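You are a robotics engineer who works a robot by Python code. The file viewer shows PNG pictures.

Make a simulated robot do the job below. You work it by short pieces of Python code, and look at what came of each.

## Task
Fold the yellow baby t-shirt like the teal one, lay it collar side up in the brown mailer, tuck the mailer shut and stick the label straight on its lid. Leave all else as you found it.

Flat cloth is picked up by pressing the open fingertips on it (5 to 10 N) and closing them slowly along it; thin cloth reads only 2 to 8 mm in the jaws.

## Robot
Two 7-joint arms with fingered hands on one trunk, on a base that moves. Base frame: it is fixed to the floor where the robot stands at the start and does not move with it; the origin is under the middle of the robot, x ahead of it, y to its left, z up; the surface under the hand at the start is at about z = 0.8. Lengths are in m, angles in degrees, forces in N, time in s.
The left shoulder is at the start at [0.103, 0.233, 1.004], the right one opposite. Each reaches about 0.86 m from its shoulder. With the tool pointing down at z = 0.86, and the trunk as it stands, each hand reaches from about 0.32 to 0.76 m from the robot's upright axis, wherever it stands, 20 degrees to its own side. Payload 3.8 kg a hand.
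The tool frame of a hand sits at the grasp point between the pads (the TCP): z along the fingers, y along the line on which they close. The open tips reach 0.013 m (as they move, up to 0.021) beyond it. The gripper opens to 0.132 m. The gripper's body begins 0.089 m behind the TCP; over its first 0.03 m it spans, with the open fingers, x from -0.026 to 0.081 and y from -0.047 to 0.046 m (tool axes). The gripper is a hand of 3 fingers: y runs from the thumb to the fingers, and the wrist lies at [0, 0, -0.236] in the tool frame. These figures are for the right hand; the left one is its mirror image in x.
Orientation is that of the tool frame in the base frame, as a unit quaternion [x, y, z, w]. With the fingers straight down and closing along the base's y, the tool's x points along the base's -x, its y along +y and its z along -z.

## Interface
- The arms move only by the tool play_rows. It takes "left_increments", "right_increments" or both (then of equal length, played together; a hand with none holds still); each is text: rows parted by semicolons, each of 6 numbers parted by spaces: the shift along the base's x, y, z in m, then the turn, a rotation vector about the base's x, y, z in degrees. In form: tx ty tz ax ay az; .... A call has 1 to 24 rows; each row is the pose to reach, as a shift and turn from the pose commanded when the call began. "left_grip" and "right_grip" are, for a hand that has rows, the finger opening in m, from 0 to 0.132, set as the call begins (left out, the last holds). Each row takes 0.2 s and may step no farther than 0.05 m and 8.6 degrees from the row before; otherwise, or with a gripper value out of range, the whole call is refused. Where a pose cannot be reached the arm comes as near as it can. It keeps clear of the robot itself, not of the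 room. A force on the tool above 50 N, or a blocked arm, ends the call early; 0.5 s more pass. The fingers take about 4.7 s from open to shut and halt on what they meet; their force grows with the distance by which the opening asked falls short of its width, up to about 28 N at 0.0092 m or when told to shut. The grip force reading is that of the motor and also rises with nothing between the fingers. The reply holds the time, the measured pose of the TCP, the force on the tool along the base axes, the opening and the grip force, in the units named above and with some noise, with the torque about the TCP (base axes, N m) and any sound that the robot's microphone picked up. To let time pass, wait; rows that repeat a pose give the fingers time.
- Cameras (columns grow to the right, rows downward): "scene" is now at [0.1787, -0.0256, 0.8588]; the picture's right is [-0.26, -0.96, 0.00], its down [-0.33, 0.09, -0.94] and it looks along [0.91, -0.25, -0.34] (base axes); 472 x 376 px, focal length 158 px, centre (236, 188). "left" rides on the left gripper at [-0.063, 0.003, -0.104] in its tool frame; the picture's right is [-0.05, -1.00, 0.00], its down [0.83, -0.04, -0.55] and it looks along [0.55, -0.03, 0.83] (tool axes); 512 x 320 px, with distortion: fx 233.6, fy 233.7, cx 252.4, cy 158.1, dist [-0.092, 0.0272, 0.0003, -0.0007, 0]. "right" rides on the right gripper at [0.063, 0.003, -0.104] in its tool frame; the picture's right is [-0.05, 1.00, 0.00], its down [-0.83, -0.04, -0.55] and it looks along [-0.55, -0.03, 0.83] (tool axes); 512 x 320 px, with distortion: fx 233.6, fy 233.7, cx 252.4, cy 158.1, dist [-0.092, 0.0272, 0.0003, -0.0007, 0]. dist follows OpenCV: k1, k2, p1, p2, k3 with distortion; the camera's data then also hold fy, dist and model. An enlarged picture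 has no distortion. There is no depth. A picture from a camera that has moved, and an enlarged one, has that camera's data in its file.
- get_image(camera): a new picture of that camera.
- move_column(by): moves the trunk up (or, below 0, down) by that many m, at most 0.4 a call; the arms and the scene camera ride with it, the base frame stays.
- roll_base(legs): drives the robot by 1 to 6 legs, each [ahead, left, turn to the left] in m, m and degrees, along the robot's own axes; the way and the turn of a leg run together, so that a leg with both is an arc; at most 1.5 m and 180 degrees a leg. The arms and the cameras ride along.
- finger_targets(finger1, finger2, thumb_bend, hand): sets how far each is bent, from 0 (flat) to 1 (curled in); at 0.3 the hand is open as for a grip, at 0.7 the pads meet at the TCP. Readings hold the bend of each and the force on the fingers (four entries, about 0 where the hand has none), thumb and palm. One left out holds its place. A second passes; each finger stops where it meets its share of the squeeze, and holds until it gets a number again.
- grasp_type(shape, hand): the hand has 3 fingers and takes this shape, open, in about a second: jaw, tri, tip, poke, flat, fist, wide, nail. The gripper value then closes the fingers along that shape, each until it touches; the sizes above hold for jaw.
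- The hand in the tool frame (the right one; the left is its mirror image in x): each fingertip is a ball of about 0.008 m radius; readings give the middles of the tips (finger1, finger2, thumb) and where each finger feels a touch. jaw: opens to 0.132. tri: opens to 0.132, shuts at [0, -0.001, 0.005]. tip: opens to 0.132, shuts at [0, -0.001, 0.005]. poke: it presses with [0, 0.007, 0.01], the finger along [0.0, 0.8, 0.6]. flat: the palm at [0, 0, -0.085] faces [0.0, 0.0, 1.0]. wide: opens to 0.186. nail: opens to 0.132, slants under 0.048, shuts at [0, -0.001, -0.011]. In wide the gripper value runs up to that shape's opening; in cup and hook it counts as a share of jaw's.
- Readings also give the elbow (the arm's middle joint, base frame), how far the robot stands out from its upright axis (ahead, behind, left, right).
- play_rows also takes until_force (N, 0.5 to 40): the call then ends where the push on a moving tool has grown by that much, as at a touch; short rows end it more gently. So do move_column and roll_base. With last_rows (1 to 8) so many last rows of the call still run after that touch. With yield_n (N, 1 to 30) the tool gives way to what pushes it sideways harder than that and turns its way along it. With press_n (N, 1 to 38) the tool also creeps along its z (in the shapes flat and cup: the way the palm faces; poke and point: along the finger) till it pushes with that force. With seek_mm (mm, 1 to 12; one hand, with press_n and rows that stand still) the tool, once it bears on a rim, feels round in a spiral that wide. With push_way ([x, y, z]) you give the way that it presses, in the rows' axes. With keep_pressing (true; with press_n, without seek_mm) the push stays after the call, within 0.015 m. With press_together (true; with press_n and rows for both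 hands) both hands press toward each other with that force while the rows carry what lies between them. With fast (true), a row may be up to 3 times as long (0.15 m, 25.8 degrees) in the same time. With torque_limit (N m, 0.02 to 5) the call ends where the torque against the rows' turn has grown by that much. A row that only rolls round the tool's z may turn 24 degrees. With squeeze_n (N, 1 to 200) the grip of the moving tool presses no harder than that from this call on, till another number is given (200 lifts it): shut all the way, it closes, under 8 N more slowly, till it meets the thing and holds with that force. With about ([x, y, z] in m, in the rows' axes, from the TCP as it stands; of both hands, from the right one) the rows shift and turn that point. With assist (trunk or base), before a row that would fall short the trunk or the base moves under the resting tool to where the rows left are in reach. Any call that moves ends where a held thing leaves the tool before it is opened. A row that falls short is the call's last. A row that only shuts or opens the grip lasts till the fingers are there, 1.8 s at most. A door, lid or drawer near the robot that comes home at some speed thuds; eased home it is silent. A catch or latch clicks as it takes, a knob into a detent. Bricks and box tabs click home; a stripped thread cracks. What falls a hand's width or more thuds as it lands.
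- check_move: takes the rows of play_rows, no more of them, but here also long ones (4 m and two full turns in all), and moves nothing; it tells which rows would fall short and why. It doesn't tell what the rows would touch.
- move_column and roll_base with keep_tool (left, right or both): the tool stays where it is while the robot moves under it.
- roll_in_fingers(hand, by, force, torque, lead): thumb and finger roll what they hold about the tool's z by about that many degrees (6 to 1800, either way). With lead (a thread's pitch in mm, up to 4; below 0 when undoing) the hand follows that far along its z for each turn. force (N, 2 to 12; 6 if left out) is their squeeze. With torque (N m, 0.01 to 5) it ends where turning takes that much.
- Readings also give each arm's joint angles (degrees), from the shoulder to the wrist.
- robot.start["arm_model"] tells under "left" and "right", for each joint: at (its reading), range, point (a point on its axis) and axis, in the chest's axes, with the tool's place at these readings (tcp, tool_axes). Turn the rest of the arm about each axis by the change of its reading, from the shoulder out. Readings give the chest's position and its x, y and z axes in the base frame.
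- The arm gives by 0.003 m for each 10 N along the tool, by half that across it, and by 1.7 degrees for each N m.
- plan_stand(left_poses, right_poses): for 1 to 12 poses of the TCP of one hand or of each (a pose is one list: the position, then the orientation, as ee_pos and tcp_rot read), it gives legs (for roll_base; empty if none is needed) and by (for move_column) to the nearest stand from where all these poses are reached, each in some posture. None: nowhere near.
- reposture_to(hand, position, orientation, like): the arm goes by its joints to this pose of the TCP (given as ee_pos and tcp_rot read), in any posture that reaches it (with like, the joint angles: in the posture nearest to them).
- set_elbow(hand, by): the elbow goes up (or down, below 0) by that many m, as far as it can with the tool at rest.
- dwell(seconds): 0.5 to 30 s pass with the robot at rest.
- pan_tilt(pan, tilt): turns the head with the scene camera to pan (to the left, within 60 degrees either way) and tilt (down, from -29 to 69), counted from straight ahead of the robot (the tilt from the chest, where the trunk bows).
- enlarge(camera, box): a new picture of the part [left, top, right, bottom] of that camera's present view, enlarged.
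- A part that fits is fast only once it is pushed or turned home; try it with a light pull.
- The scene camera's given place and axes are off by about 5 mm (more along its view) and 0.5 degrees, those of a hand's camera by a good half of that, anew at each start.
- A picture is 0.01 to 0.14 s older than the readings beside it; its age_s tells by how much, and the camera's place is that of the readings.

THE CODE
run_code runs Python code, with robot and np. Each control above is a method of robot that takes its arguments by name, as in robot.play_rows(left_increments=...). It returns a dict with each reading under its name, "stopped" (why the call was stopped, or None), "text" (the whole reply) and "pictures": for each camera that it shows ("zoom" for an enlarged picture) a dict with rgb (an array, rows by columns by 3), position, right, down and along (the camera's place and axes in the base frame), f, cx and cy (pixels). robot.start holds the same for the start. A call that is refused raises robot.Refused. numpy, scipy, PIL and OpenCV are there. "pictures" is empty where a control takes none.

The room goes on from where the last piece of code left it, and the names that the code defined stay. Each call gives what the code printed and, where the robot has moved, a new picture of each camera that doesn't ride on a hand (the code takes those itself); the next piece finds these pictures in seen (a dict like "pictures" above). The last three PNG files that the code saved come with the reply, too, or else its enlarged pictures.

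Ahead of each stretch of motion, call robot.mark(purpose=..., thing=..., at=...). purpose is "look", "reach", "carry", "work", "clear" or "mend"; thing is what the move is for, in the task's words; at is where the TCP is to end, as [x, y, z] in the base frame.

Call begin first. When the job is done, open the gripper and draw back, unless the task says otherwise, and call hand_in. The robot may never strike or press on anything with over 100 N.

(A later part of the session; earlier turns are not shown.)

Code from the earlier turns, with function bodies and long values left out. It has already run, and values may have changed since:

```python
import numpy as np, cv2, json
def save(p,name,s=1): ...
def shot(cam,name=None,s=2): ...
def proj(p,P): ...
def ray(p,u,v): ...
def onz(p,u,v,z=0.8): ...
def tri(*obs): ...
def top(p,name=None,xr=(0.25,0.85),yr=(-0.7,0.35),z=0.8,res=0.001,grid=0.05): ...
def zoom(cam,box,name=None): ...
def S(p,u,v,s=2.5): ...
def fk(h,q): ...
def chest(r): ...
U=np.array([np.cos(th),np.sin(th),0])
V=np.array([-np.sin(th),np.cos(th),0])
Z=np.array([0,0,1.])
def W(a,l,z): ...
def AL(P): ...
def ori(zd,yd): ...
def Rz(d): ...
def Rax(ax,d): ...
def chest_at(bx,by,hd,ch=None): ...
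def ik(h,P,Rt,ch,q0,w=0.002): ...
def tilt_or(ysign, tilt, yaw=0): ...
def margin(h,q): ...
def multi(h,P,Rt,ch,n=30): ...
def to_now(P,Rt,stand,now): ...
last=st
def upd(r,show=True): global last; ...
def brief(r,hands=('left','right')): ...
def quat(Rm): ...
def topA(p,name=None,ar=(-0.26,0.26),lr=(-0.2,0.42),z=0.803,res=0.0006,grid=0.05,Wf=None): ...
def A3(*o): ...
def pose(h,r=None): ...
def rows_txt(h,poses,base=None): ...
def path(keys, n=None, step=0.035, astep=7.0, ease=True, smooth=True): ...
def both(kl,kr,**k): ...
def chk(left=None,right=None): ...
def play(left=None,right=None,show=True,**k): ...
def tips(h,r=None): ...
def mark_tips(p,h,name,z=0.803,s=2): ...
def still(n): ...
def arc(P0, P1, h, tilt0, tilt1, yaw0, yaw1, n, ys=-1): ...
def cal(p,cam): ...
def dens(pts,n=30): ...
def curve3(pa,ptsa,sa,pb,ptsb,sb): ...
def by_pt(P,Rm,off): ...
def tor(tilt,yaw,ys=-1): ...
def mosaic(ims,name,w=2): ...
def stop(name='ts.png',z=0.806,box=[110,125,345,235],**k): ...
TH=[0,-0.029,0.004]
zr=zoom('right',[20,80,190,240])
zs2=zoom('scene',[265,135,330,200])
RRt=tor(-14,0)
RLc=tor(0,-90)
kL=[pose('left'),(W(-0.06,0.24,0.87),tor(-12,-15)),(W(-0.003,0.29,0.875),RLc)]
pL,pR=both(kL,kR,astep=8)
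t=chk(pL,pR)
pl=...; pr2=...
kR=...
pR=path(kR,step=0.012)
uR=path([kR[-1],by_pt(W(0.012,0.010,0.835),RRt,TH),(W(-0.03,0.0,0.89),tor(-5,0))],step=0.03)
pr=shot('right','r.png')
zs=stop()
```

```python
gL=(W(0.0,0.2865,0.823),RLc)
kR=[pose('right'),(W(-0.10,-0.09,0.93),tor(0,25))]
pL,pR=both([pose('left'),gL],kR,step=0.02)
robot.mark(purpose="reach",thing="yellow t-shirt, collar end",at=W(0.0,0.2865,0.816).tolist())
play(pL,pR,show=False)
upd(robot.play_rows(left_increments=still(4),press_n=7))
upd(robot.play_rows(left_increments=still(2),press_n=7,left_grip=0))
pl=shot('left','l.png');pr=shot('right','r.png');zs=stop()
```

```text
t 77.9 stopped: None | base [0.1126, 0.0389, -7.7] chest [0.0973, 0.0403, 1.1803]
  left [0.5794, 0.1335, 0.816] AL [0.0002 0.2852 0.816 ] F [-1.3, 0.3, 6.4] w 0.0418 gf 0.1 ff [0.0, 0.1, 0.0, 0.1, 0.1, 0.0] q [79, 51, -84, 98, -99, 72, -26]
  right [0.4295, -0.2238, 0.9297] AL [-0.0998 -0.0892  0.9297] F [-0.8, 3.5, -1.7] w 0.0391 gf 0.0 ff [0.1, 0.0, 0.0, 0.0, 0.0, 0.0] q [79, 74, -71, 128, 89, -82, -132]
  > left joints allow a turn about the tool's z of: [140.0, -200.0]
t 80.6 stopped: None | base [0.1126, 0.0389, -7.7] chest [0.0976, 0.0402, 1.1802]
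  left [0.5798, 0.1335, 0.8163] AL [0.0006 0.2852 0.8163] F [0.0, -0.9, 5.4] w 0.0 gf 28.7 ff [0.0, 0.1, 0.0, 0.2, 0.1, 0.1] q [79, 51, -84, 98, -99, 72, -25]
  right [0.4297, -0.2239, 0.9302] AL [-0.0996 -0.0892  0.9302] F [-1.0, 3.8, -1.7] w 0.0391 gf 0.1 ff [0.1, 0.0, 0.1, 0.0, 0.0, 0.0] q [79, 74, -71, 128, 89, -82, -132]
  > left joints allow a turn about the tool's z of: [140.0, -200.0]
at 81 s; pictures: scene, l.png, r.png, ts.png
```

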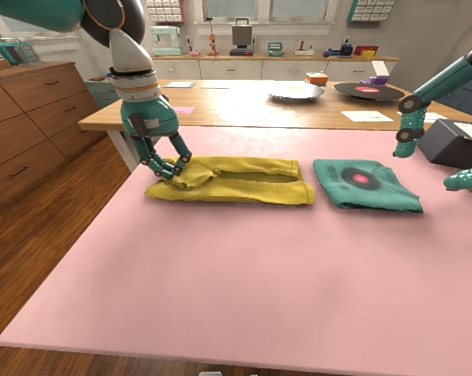

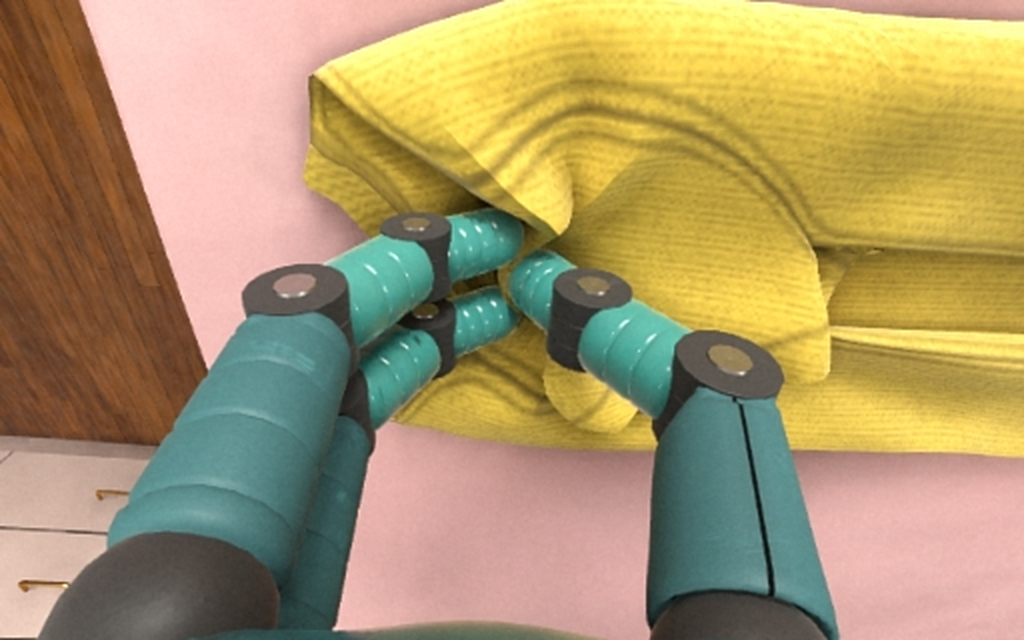

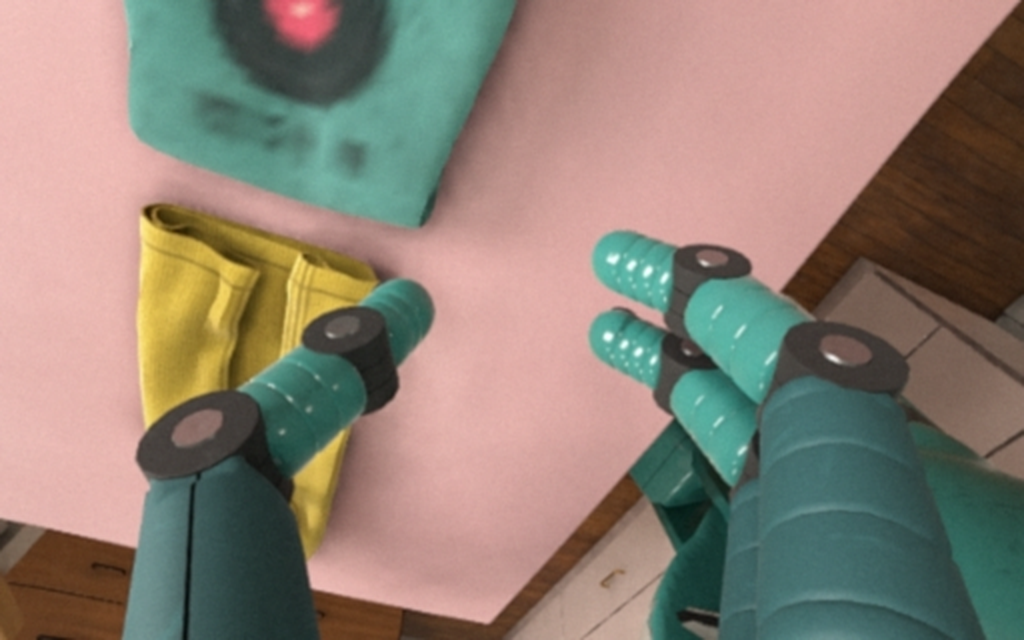

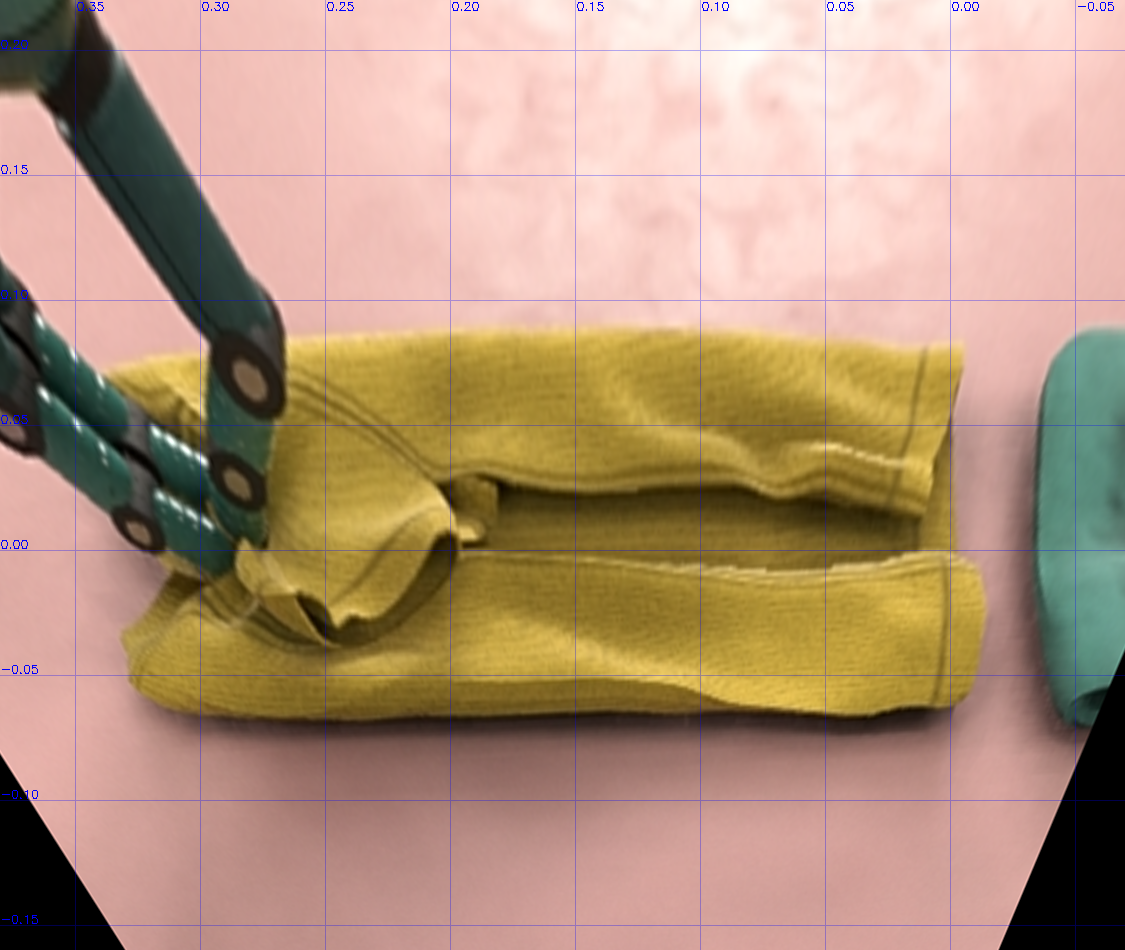

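```python
aL=arc(AL(pose('left')[0]),[0.003,0.075,0.850],0.078,0,-12,-90,-90,16)
t=chk(aL)
robot.mark(purpose="work",thing="yellow t-shirt, fold the collar half onto the hem",at=aL[-1][0].tolist())
play(aL[:7])
pl=shot('left','l.png');pr=shot('right','r.png');zs=zoom('scene',[140,100,330,220]);save(zs,'s.png',2.5)
```

```text
every row is in reach
left fingertips at the last pose, as now bent (base frame): [[0.564, -0.074, 0.84], [0.541, -0.072, 0.845], [0.551, -0.085, 0.844]]
t 82.5 stopped: None | base [0.1126, 0.0389, -7.7] chest [0.098, 0.0405, 1.1802]
  left [0.5679, 0.0473, 0.9037] AL [0.0005 0.1982 0.9037] F [0.1, 0.3, -0.2] w 0.0 gf 28.0 ff [0.1, 0.1, 0.0, 0.0, 0.0, 0.1] q [89, 40, -79, 90, -86, 84, -22]
  right [0.4302, -0.224, 0.9299] AL [-0.0991 -0.0893  0.9299] F [-0.7, 3.8, -1.5] w 0.0391 gf 0.0 ff [0.0, 0.1, 0.1, 0.0, 0.0, 0.1] q [79, 74, -71, 128, 89, -82, -132]
  > left joints allow a turn about the tool's z of: [150.0, -190.0]
at 83 s; pictures: scene, l.png, r.png, s.png
```

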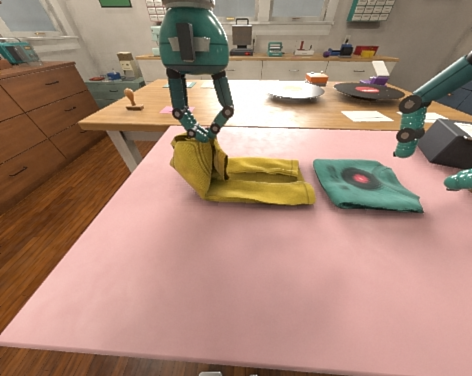

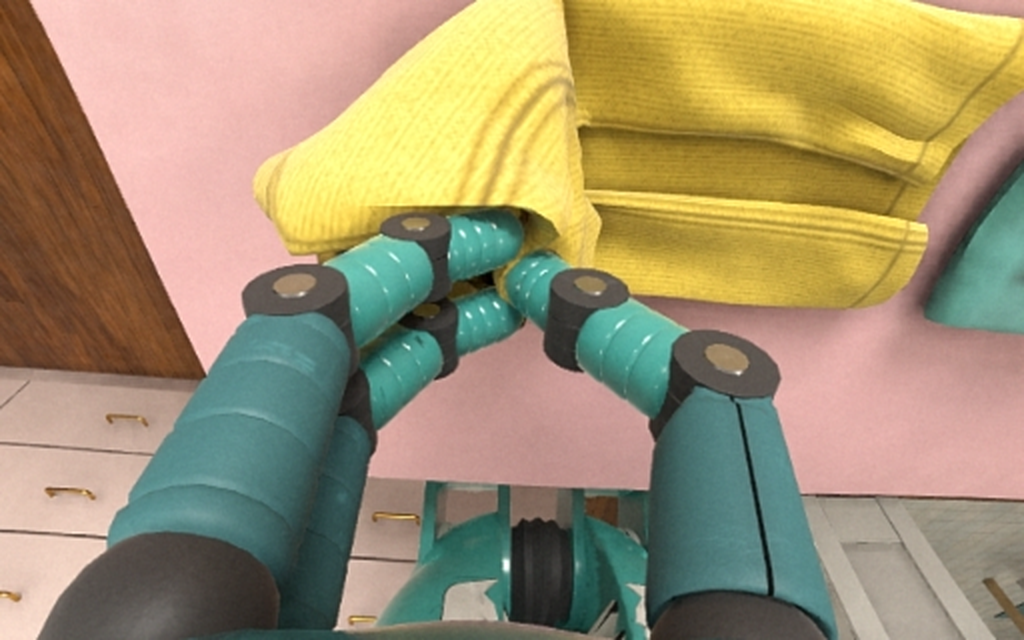

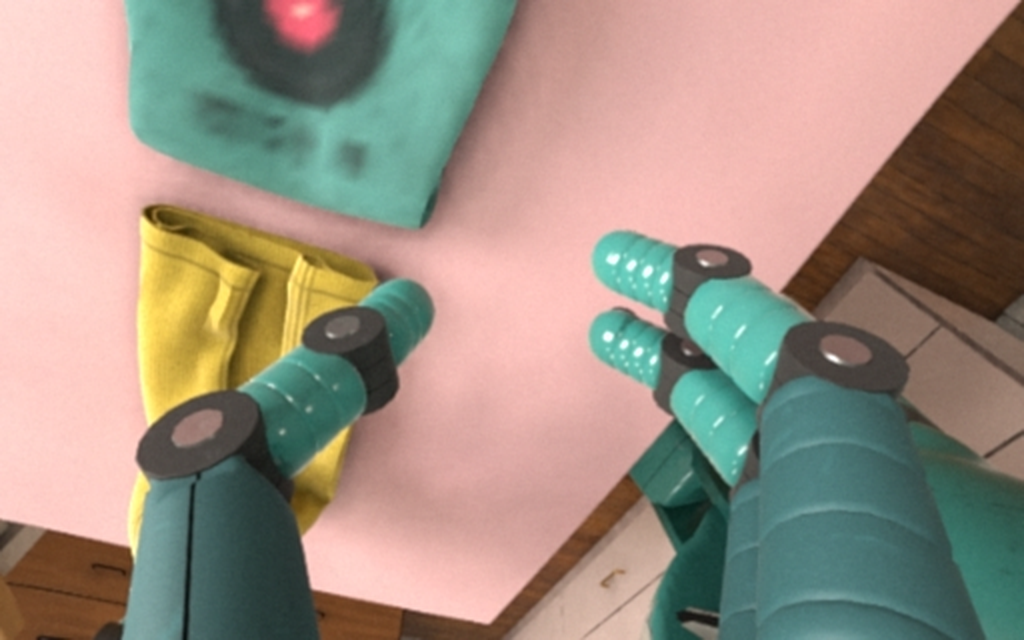

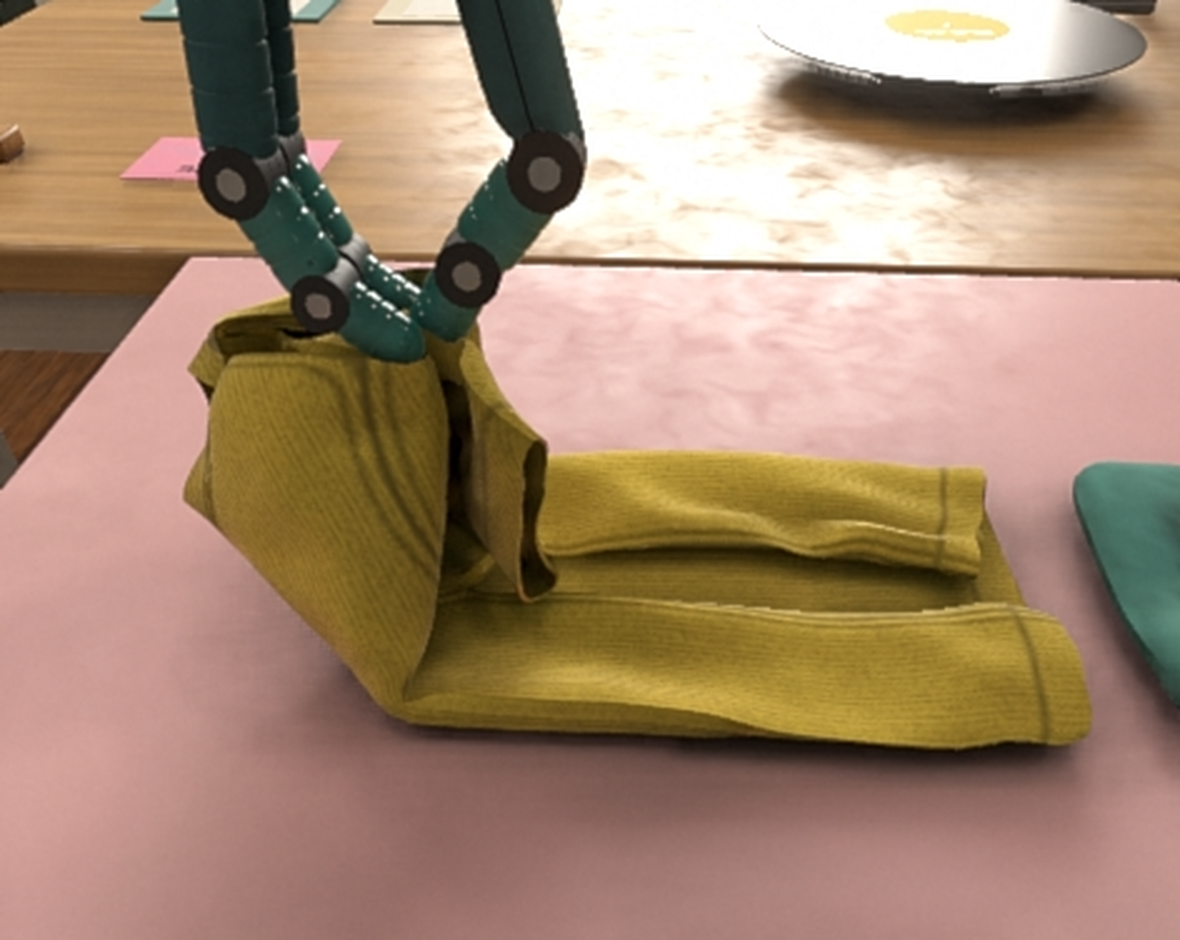

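```python
qL=last['left_joint angles']
for s in (0,0.1,0.15,0.2,0.25,0.3):
    b=np.array([0.1126,0.0389,0])-s*V;ch=chest_at(b[0],b[1],-7.7)
    q0,e0,ea0,_=ik('left',*pose('left'),ch,qL)
    out=[]
    for tl in (-30,-45,-60):
        q,e,ea,pts=ik('left',W(0.003,0.07,0.853),tor(tl,-90),ch,[100,20,-95,60,-70,90,-10]);out.append((tl,q.round().astype(int).tolist(),round(e,3),round(ea)))
    q1,e1,ea1,_=ik('left',W(0,0.16,0.815),tor(0,-90),ch,qL)
    print(s,b.round(3),'now',q0.round(),round(e0,3),'pick',round(e1,3));[print('    ',o) for o in out]
```

```text
0 [0.113 0.039 0.   ] now [ 89.  41. -79.  91. -87.  84. -22.] 0.0 pick 0.0
     (-30, [102, -8, -104, 39, -80, 95, -25], np.float64(0.0), 0)
     (-45, [94, -21, -91, 18, -108, 108, -34], np.float64(0.011), 4)
     (-60, [94, -21, -97, 24, -109, 113, -31], np.float64(0.032), 10)
0.1 [ 0.099 -0.06   0.   ] now [ 85.  55. -78.  98. -86.  83. -30.] 0.0 pick 0.0
     (-30, [102, 13, -105, 70, -84, 90, -15], np.float64(0.0), 0)
     (-45, [101, 0, -111, 53, -83, 101, -20], np.float64(0.0), 0)
     (-60, [92, -18, -120, 21, -91, 113, -35], np.float64(0.0), 0)
0.15 [ 0.092 -0.11   0.   ] now [ 83.  62. -78. 100. -86.  83. -36.] 0.0 pick 0.0
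     (-30, [102, 22, -106, 80, -86, 88, -13], np.float64(0.0), 0)
     (-45, [102, 9, -112, 66, -85, 98, -16], np.float64(0.0), 0)
     (-60, [97, -3, -119, 48, -87, 109, -22], np.float64(0.0), 0)
0.2 [ 0.085 -0.159  0.   ] now [ 82.  68. -78.  99. -85.  82. -42.] 0.0 pick 0.0
     (-30, [101, 29, -108, 87, -89, 86, -14], np.float64(0.0), 0)
     (-45, [102, 18, -113, 76, -87, 96, -14], np.float64(0.0), 0)
     (-60, [99, 6, -119, 62, -87, 106, -17], np.float64(0.0), 0)
0.25 [ 0.079 -0.209  0.   ] now [ 80.  74. -78.  98. -84.  81. -50.] 0.0 pick 0.0
     (-30, [101, 37, -109, 93, -92, 84, -15], np.float64(0.0), 0)
     (-45, [102, 25, -115, 83, -90, 93, -13], np.float64(0.0), 0)
     (-60, [100, 14, -121, 72, -89, 103, -15], np.float64(0.0), 0)
0.3 [ 0.072 -0.258  0.   ] now [ 78.  78. -79.  94. -83.  80. -58.] 0.0 pick 0.0
     (-30, [100, 44, -111, 97, -95, 83, -17], np.float64(0.0), 0)
     (-45, [101, 32, -117, 89, -93, 91, -14], np.float64(0.0), 0)
     (-60, [100, 21, -123, 79, -92, 100, -14], np.float64(0.0), 0)
at 83 s; pictures: none, as the robot has not moved
```

```python
robot.mark(purpose="work",thing="yellow t-shirt, fold the collar half onto the hem",at=W(0.003,0.072,0.857).tolist())
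upd(robot.roll_base(legs=[[0,-0.16,0]],keep_tool='left'))
kL=[pose('left'),(W(0.002,0.155,0.908),tor(-27,-90)),(W(0.003,0.108,0.890),tor(-47,-90)),(W(0.003,0.072,0.858),tor(-60,-90))]
PR,RR_=pose('right');kR=[(PR,RR_),(PR-0.07*U-0.02*V+0.03*Z,RR_)]
pL,pR=both(kL,kR,step=0.018,astep=5.5)
t=chk(pL,pR)
if 'every row is in reach' in t:
    play(pL,pR)
    upd(robot.pan_tilt(pan=8,tilt=45),False)
    ps=shot('scene');pl=shot('left','l.png');pr=shot('right','r.png')
    u,v=proj(ps,W(0,0.09,0.83))[0];zs=zoom('scene',[u-80,v-60,u+80,v+60]);save(zs,'s.png',2.5)
```

```text
t 87.3 stopped: None | base [0.0924, -0.1209, -7.7] chest [0.0759, -0.1169, 1.1809]
  left [0.5689, 0.0496, 0.9036] AL [0.0012 0.2006 0.9036] F [0.1, 0.4, -0.2] w 0.0 gf 27.9 ff [0.0, 0.0, 0.0, 0.0, 0.0, 0.1] q [83, 63, -78, 98, -85, 82, -38]
  right [0.4088, -0.3814, 0.93] AL [-0.0989 -0.2481  0.93  ] F [-0.9, 3.7, -1.6] w 0.0391 gf 0.1 ff [0.0, 0.0, 0.0, 0.0, 0.1, 0.1] q [78, 74, -71, 128, 89, -82, -133]
every row is in reach
left fingertips at the last pose, as now bent (base frame): [[0.566, -0.076, 0.857], [0.542, -0.074, 0.855], [0.553, -0.081, 0.847]]
right fingertips at the last pose, as now bent (base frame): [[0.313, -0.411, 0.954], [0.306, -0.389, 0.955], [0.365, -0.383, 0.956]]
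t 90.4 stopped: None | base [0.0924, -0.1211, -7.7] chest [0.0756, -0.1172, 1.1809]
  left [0.5536, -0.0785, 0.8586] AL [0.0034 0.0716 0.8586] F [-0.3, -0.1, -0.5] w 0.0 gf 28.3 ff [0.0, 0.1, 0.1, 0.0, 0.1, 0.0] q [98, -1, -119, 51, -86, 108, -22]
  right [0.3368, -0.3917, 0.9601] AL [-0.1689 -0.2681  0.9601] F [-0.7, 3.9, -1.7] w 0.0391 gf 0.1 ff [0.1, 0.0, 0.0, 0.1, 0.1, 0.0] q [79, 85, -68, 143, 93, -82, -128]
  > left joints allow a turn about the tool's z of: [150.0, -190.0]
  > right joints allow a turn about the tool's z of: [300.0, -40.0]
at 92 s; pictures: scene, l.png, r.png, s.png
```

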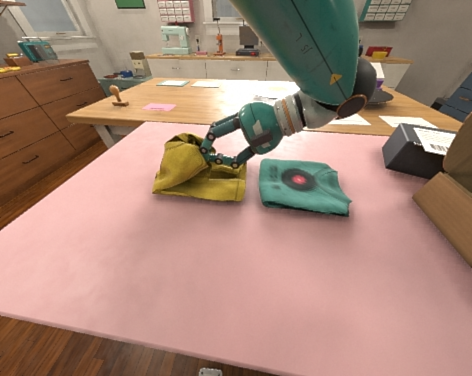

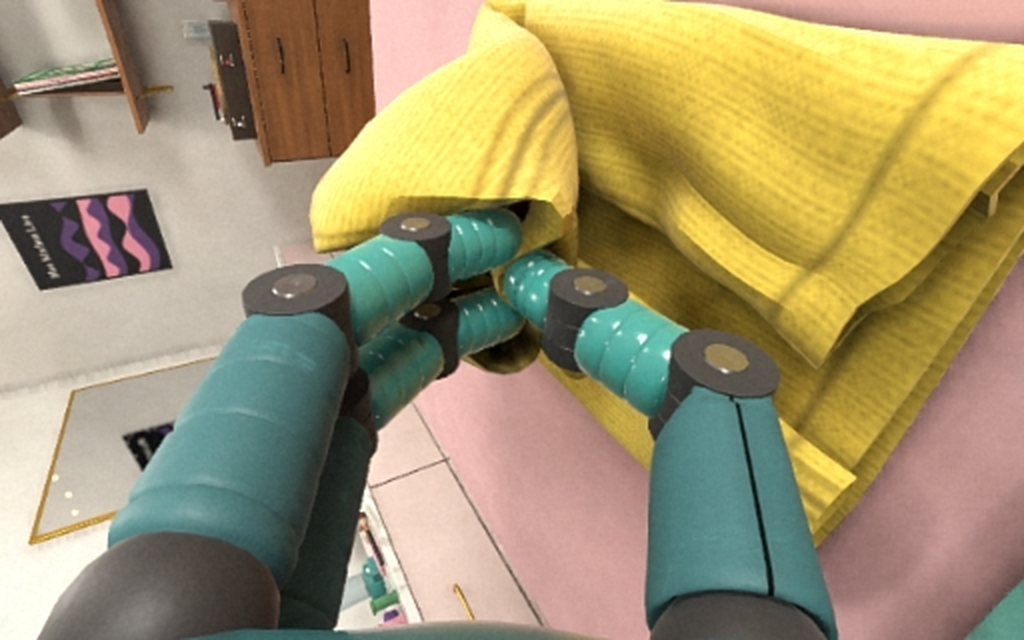

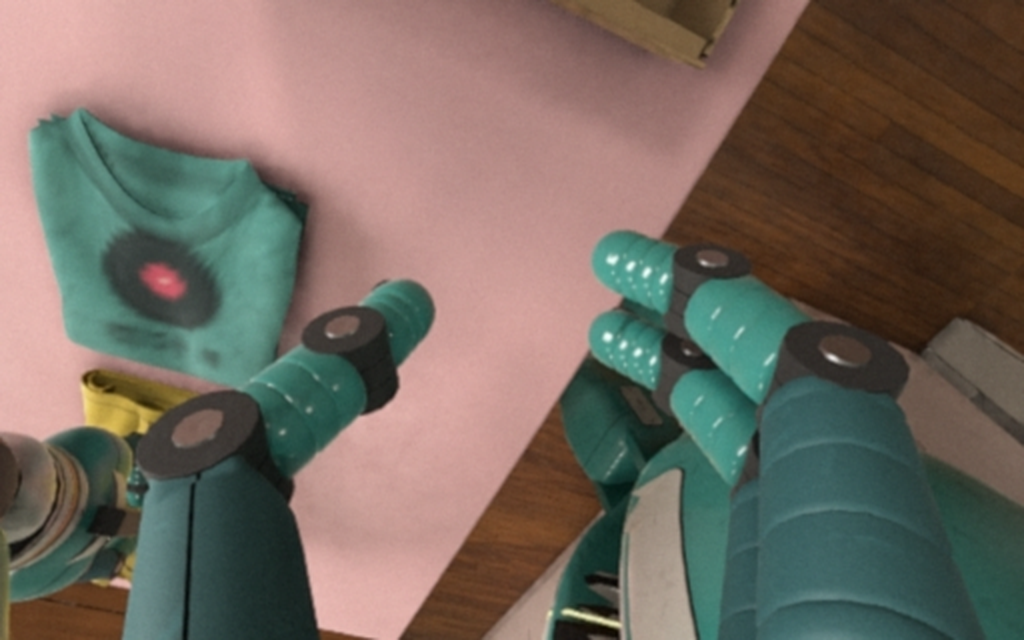

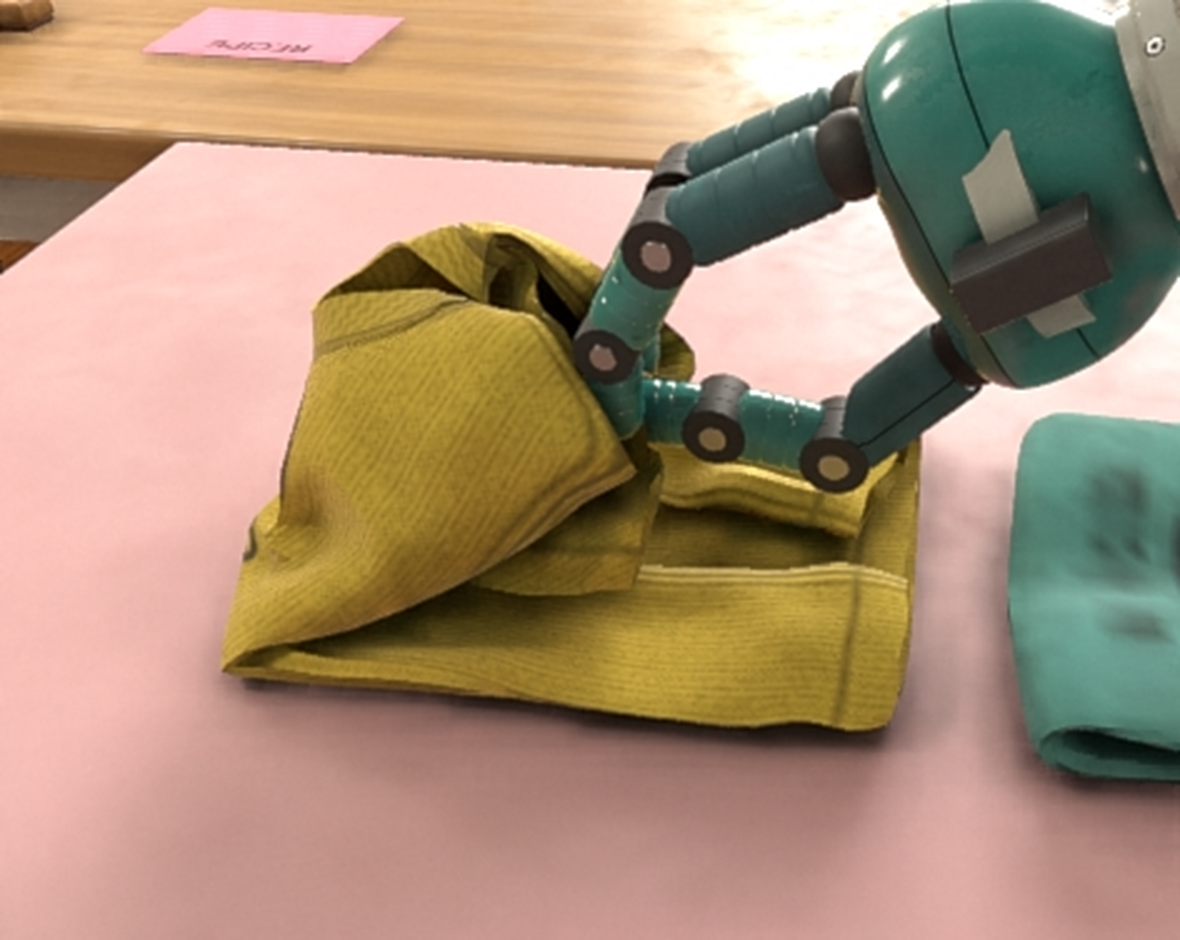

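```python
for n,(u,v,z) in dict(fold=(222,668,0.804),hem=(888,728,0.803),hem2=(921,440,0.808),tealL=(1040,765,0.803)).items(): print(n,AL(onz(*S(zs,u,v),z)))
print('far fold',AL(onz(*S(pl,484,5,2),0.808)))
topA(zs,'ts.png',ar=(-0.12,0.16),lr=(-0.07,0.25),z=0.805,res=0.0004)
```

```text
fold [-0.0648  0.1798  0.804 ]
hem [-0.0599 -0.0041  0.803 ]
hem2 [ 0.0624 -0.0014  0.808 ]
tealL [-0.0668 -0.044   0.803 ]
far fold [0.0696 0.1819 0.808 ]
at 92 s; pictures: ts.png
```

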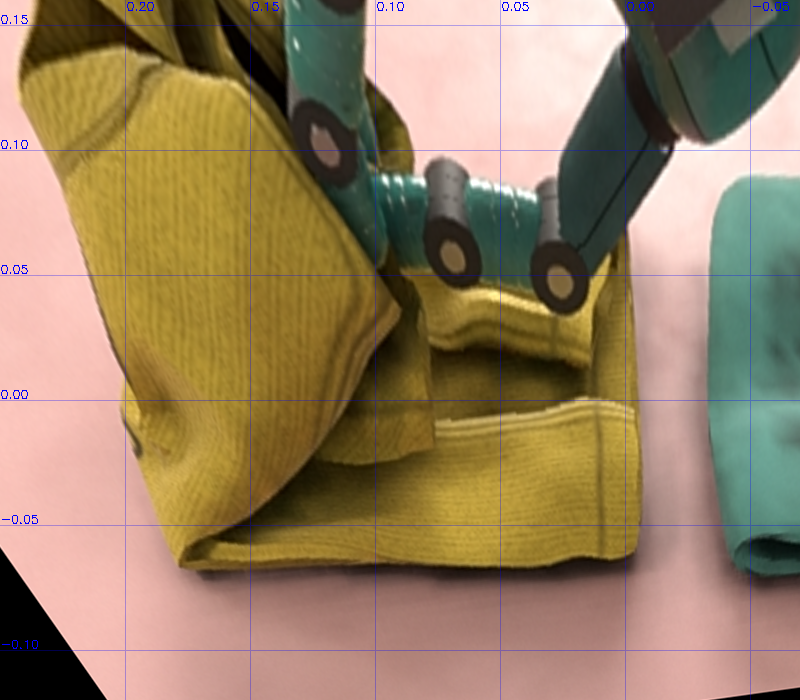

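```python
kL=[pose('left'),(W(0.003,0.05,0.864),tor(-60,-90)),(W(0.003,0.030,0.858),tor(-60,-90))]
pL=path(kL,step=0.009);t=chk(pL)
if 'every row is in reach' in t:
    play(pL)
def sz(name='s.png',c=(0,0.09,0.83),w=80,h=60):
    ps=shot('scene');u,v=proj(ps,W(*c))[0];zs=zoom('scene',[max(0,u-w),max(0,v-h),min(472,u+w),min(376,v+h)]);save(zs,name,2.5);return zs
zs=sz();pl=shot('left','l.png');topA(zs,'ts.png',ar=(-0.12,0.16),lr=(-0.07,0.25),z=0.805,res=0.0004)
```

```text
every row is in reach
left fingertips at the last pose, as now bent (base frame): [[0.56, -0.118, 0.857], [0.536, -0.115, 0.855], [0.547, -0.122, 0.848]]
t 93.3 stopped: None | base [0.0924, -0.1211, -7.7] chest [0.0757, -0.1174, 1.1809]
  left [0.547, -0.1202, 0.8585] AL [0.0025 0.0294 0.8585] F [-0.3, -0.1, -0.7] w 0.0 gf 28.6 ff [0.0, 0.0, 0.0, 0.0, 0.0, 0.0] q [96, -12, -120, 33, -87, 111, -30]
  right [0.3367, -0.392, 0.9601] AL [-0.1689 -0.2684  0.9601] F [-0.8, 3.6, -1.7] w 0.0391 gf 0.1 ff [0.0, 0.0, 0.0, 0.1, 0.1, 0.0] q [79, 85, -68, 143, 93, -82, -128]
  > left joints allow a turn about the tool's z of: [140.0, -200.0]
at 93 s; pictures: scene, s.png, l.png, ts.png
```

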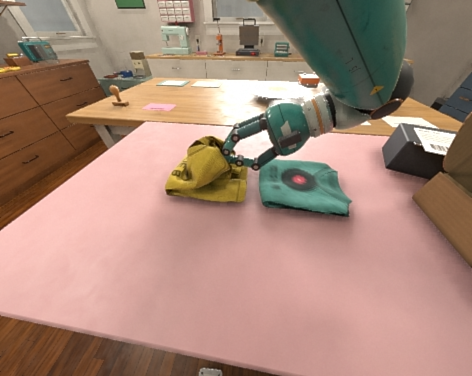

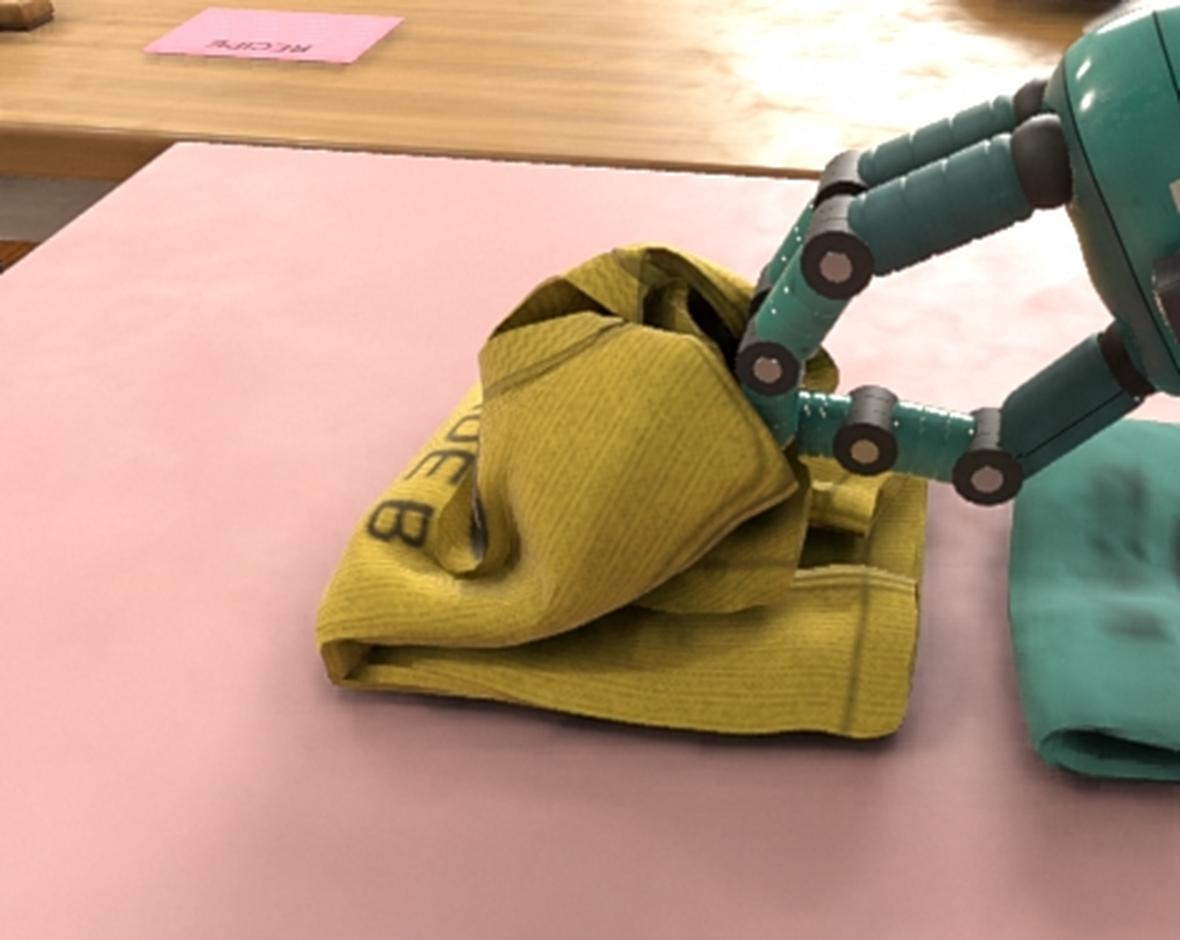

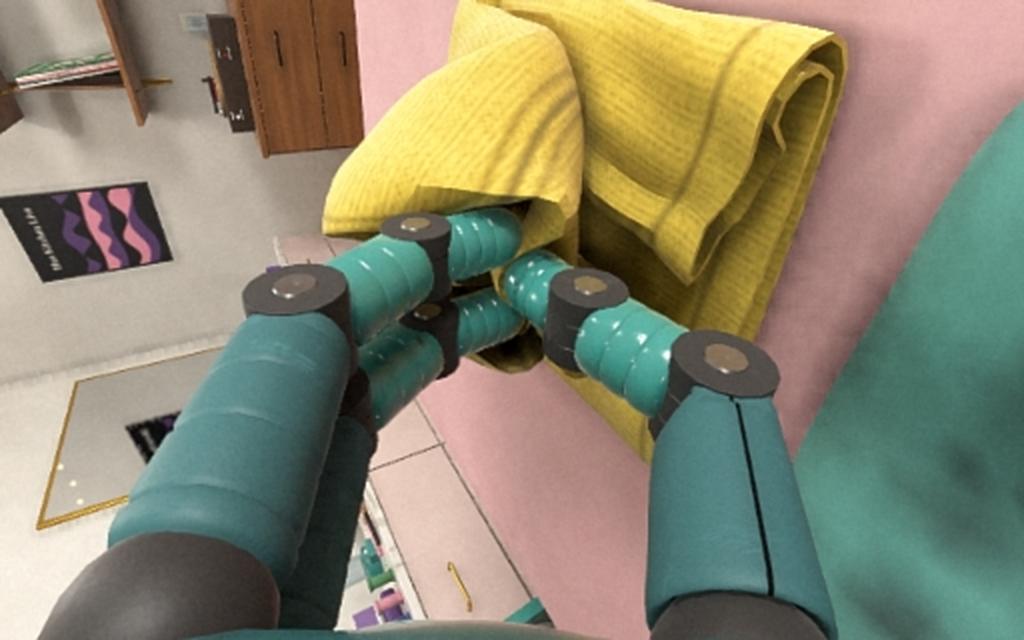

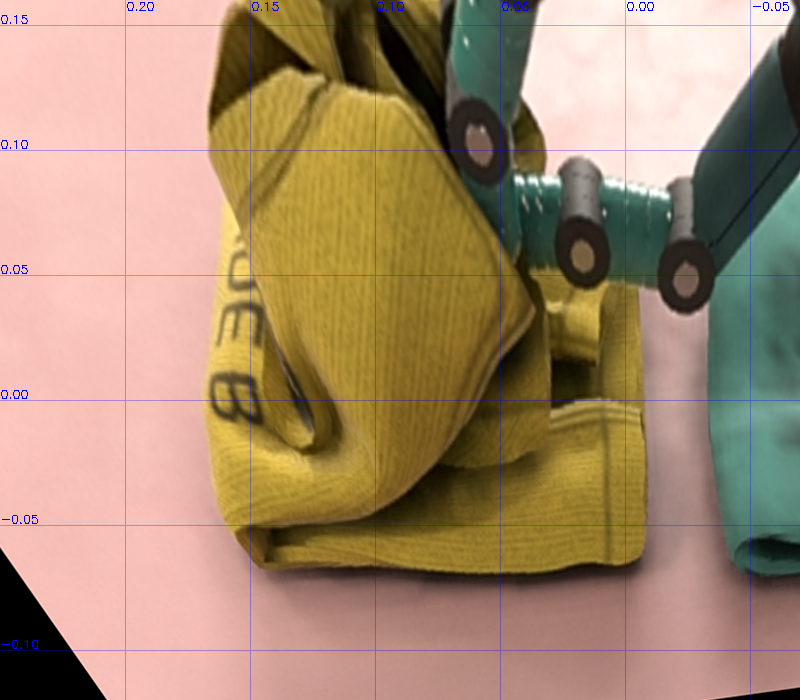

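```python
robot.mark(purpose="clear",thing="yellow t-shirt",at=W(0.003,0.0,0.90).tolist())
play(path([pose('left'),(W(0.003,0.036,0.848),tor(-55,-90))],n=2),show=False)
kL=[pose('left'),(W(0.003,0.030,0.858),tor(-50,-90)),(W(0.003,0.005,0.868),tor(-42,-90)),(W(0.003,-0.002,0.905),tor(-22,-90))]
pL=path(kL,step=0.012,astep=5);t=chk(pL)
play(pL,left_grip=0.03)
zs=sz();pl=shot('left','l.png');topA(zs,'ts.png',ar=(-0.12,0.16),lr=(-0.07,0.25),z=0.805,res=0.0004)
```

```text
every row is in reach
left fingertips at the last pose, as now bent (base frame): [[0.555, -0.15, 0.902], [0.531, -0.149, 0.901], [0.542, -0.159, 0.898]]
t 96.5 stopped: None | base [0.0924, -0.121, -7.7] chest [0.0758, -0.117, 1.1809]
  left [0.5429, -0.1512, 0.9051] AL [ 0.0027 -0.0019  0.9051] F [-0.2, 0.0, -0.3] w 0.0299 gf 0.0 ff [0.1, 0.0, 0.1, 0.1, 0.0, 0.0] q [107, 20, -100, 77, -80, 88, -15]
  right [0.3368, -0.3918, 0.9601] AL [-0.1689 -0.2682  0.9601] F [-0.9, 3.5, -2.0] w 0.0391 gf 0.1 ff [0.0, 0.0, 0.0, 0.0, 0.0, 0.0] q [78, 85, -68, 143, 93, -82, -128]
  > left joints allow a turn about the tool's z of: [150.0, -190.0]
at 97 s; pictures: scene, s.png, l.png, ts.png
```

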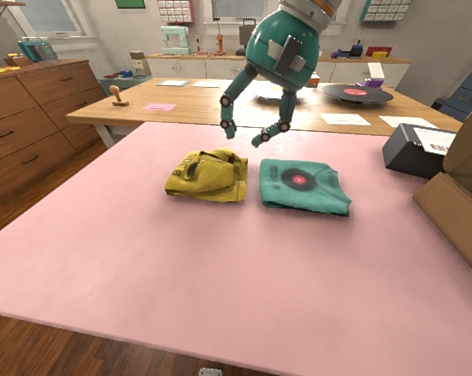

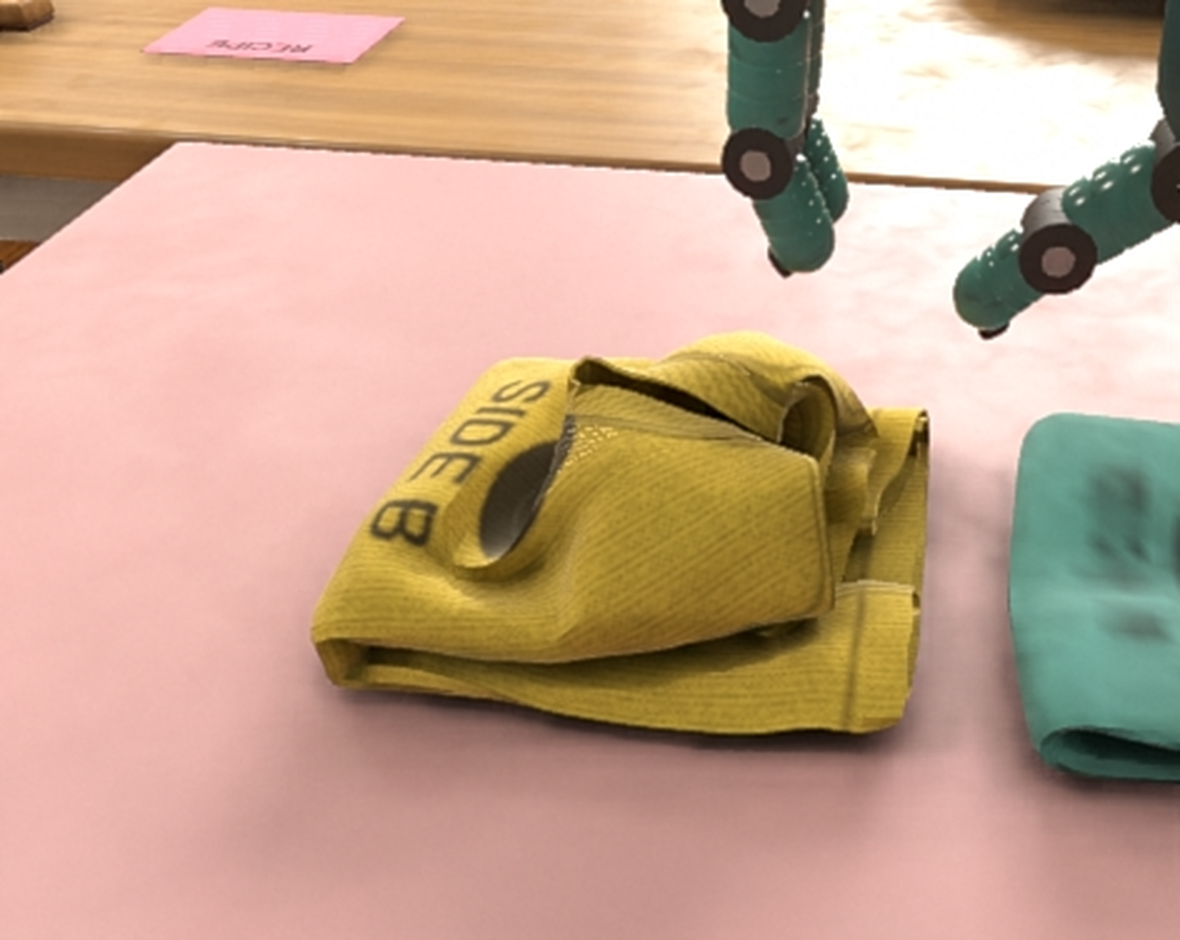

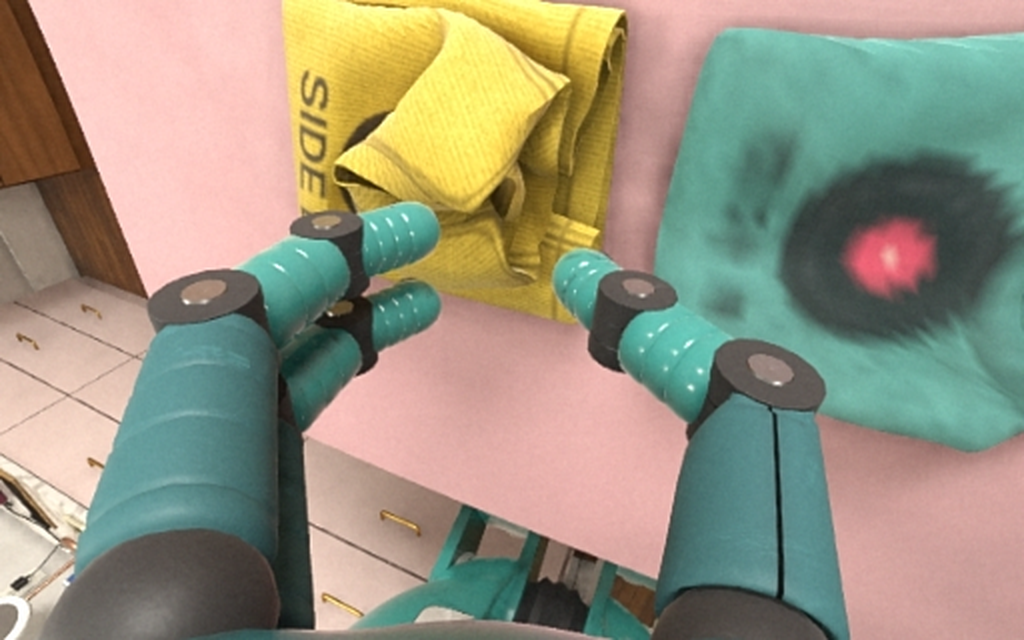

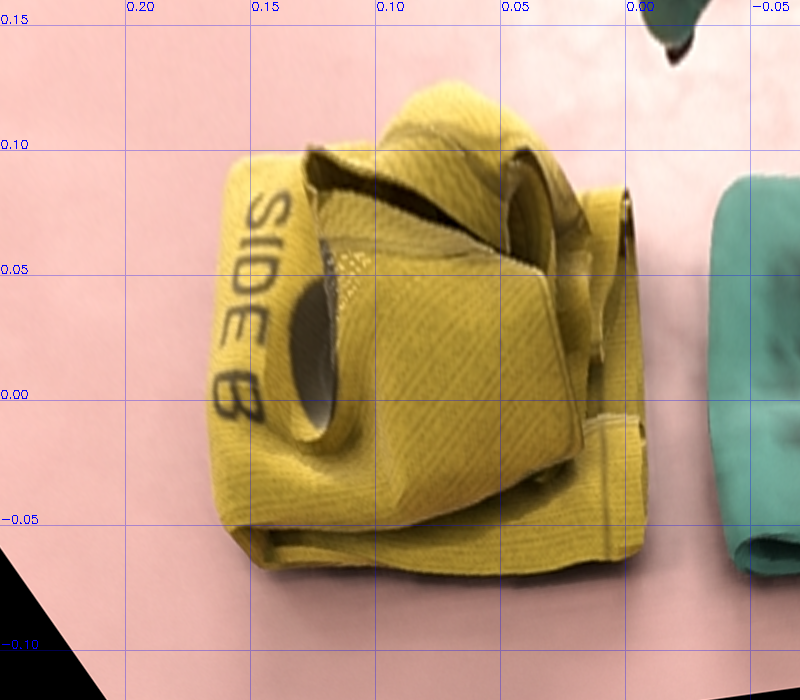

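```python
plc=cal(pl,'left')
print('collar tip far',A3(S(zs,588,358),S(plc,337,163,2)))
print('collar tip near',A3(S(zs,577,390),S(plc,337,182,2)))
print('S',A3(S(zs,521,392),S(plc,314,86,2)))
print('E',A3(S(zs,420,475),S(plc,313,180,2)))
print('near shoulder',A3(S(zs,833,610),S(plc,541,277,2)))
print('far sh',A3(S(zs,873,430),S(plc,568,79,2)))
save(zoom('left',[130,0,330,170]),'z1.png',2.5)
```

```text
collar tip far (array([0.0104, 0.0872, 0.8616]), [0.0027, 0.0027])
collar tip near (array([0.0015, 0.0896, 0.858 ]), [0.0011, 0.0011])
S (array([0.0329, 0.12  , 0.8327]), [0.0027, 0.0027])
E (array([-0.0116,  0.1333,  0.8311]), [0.0047, 0.0047])
near shoulder (array([-0.0392,  0.0116,  0.8234]), [0.002, 0.002])
far sh (array([0.0435, 0.0101, 0.8229]), [0.003, 0.003])
at 97 s; pictures: z1.png
```

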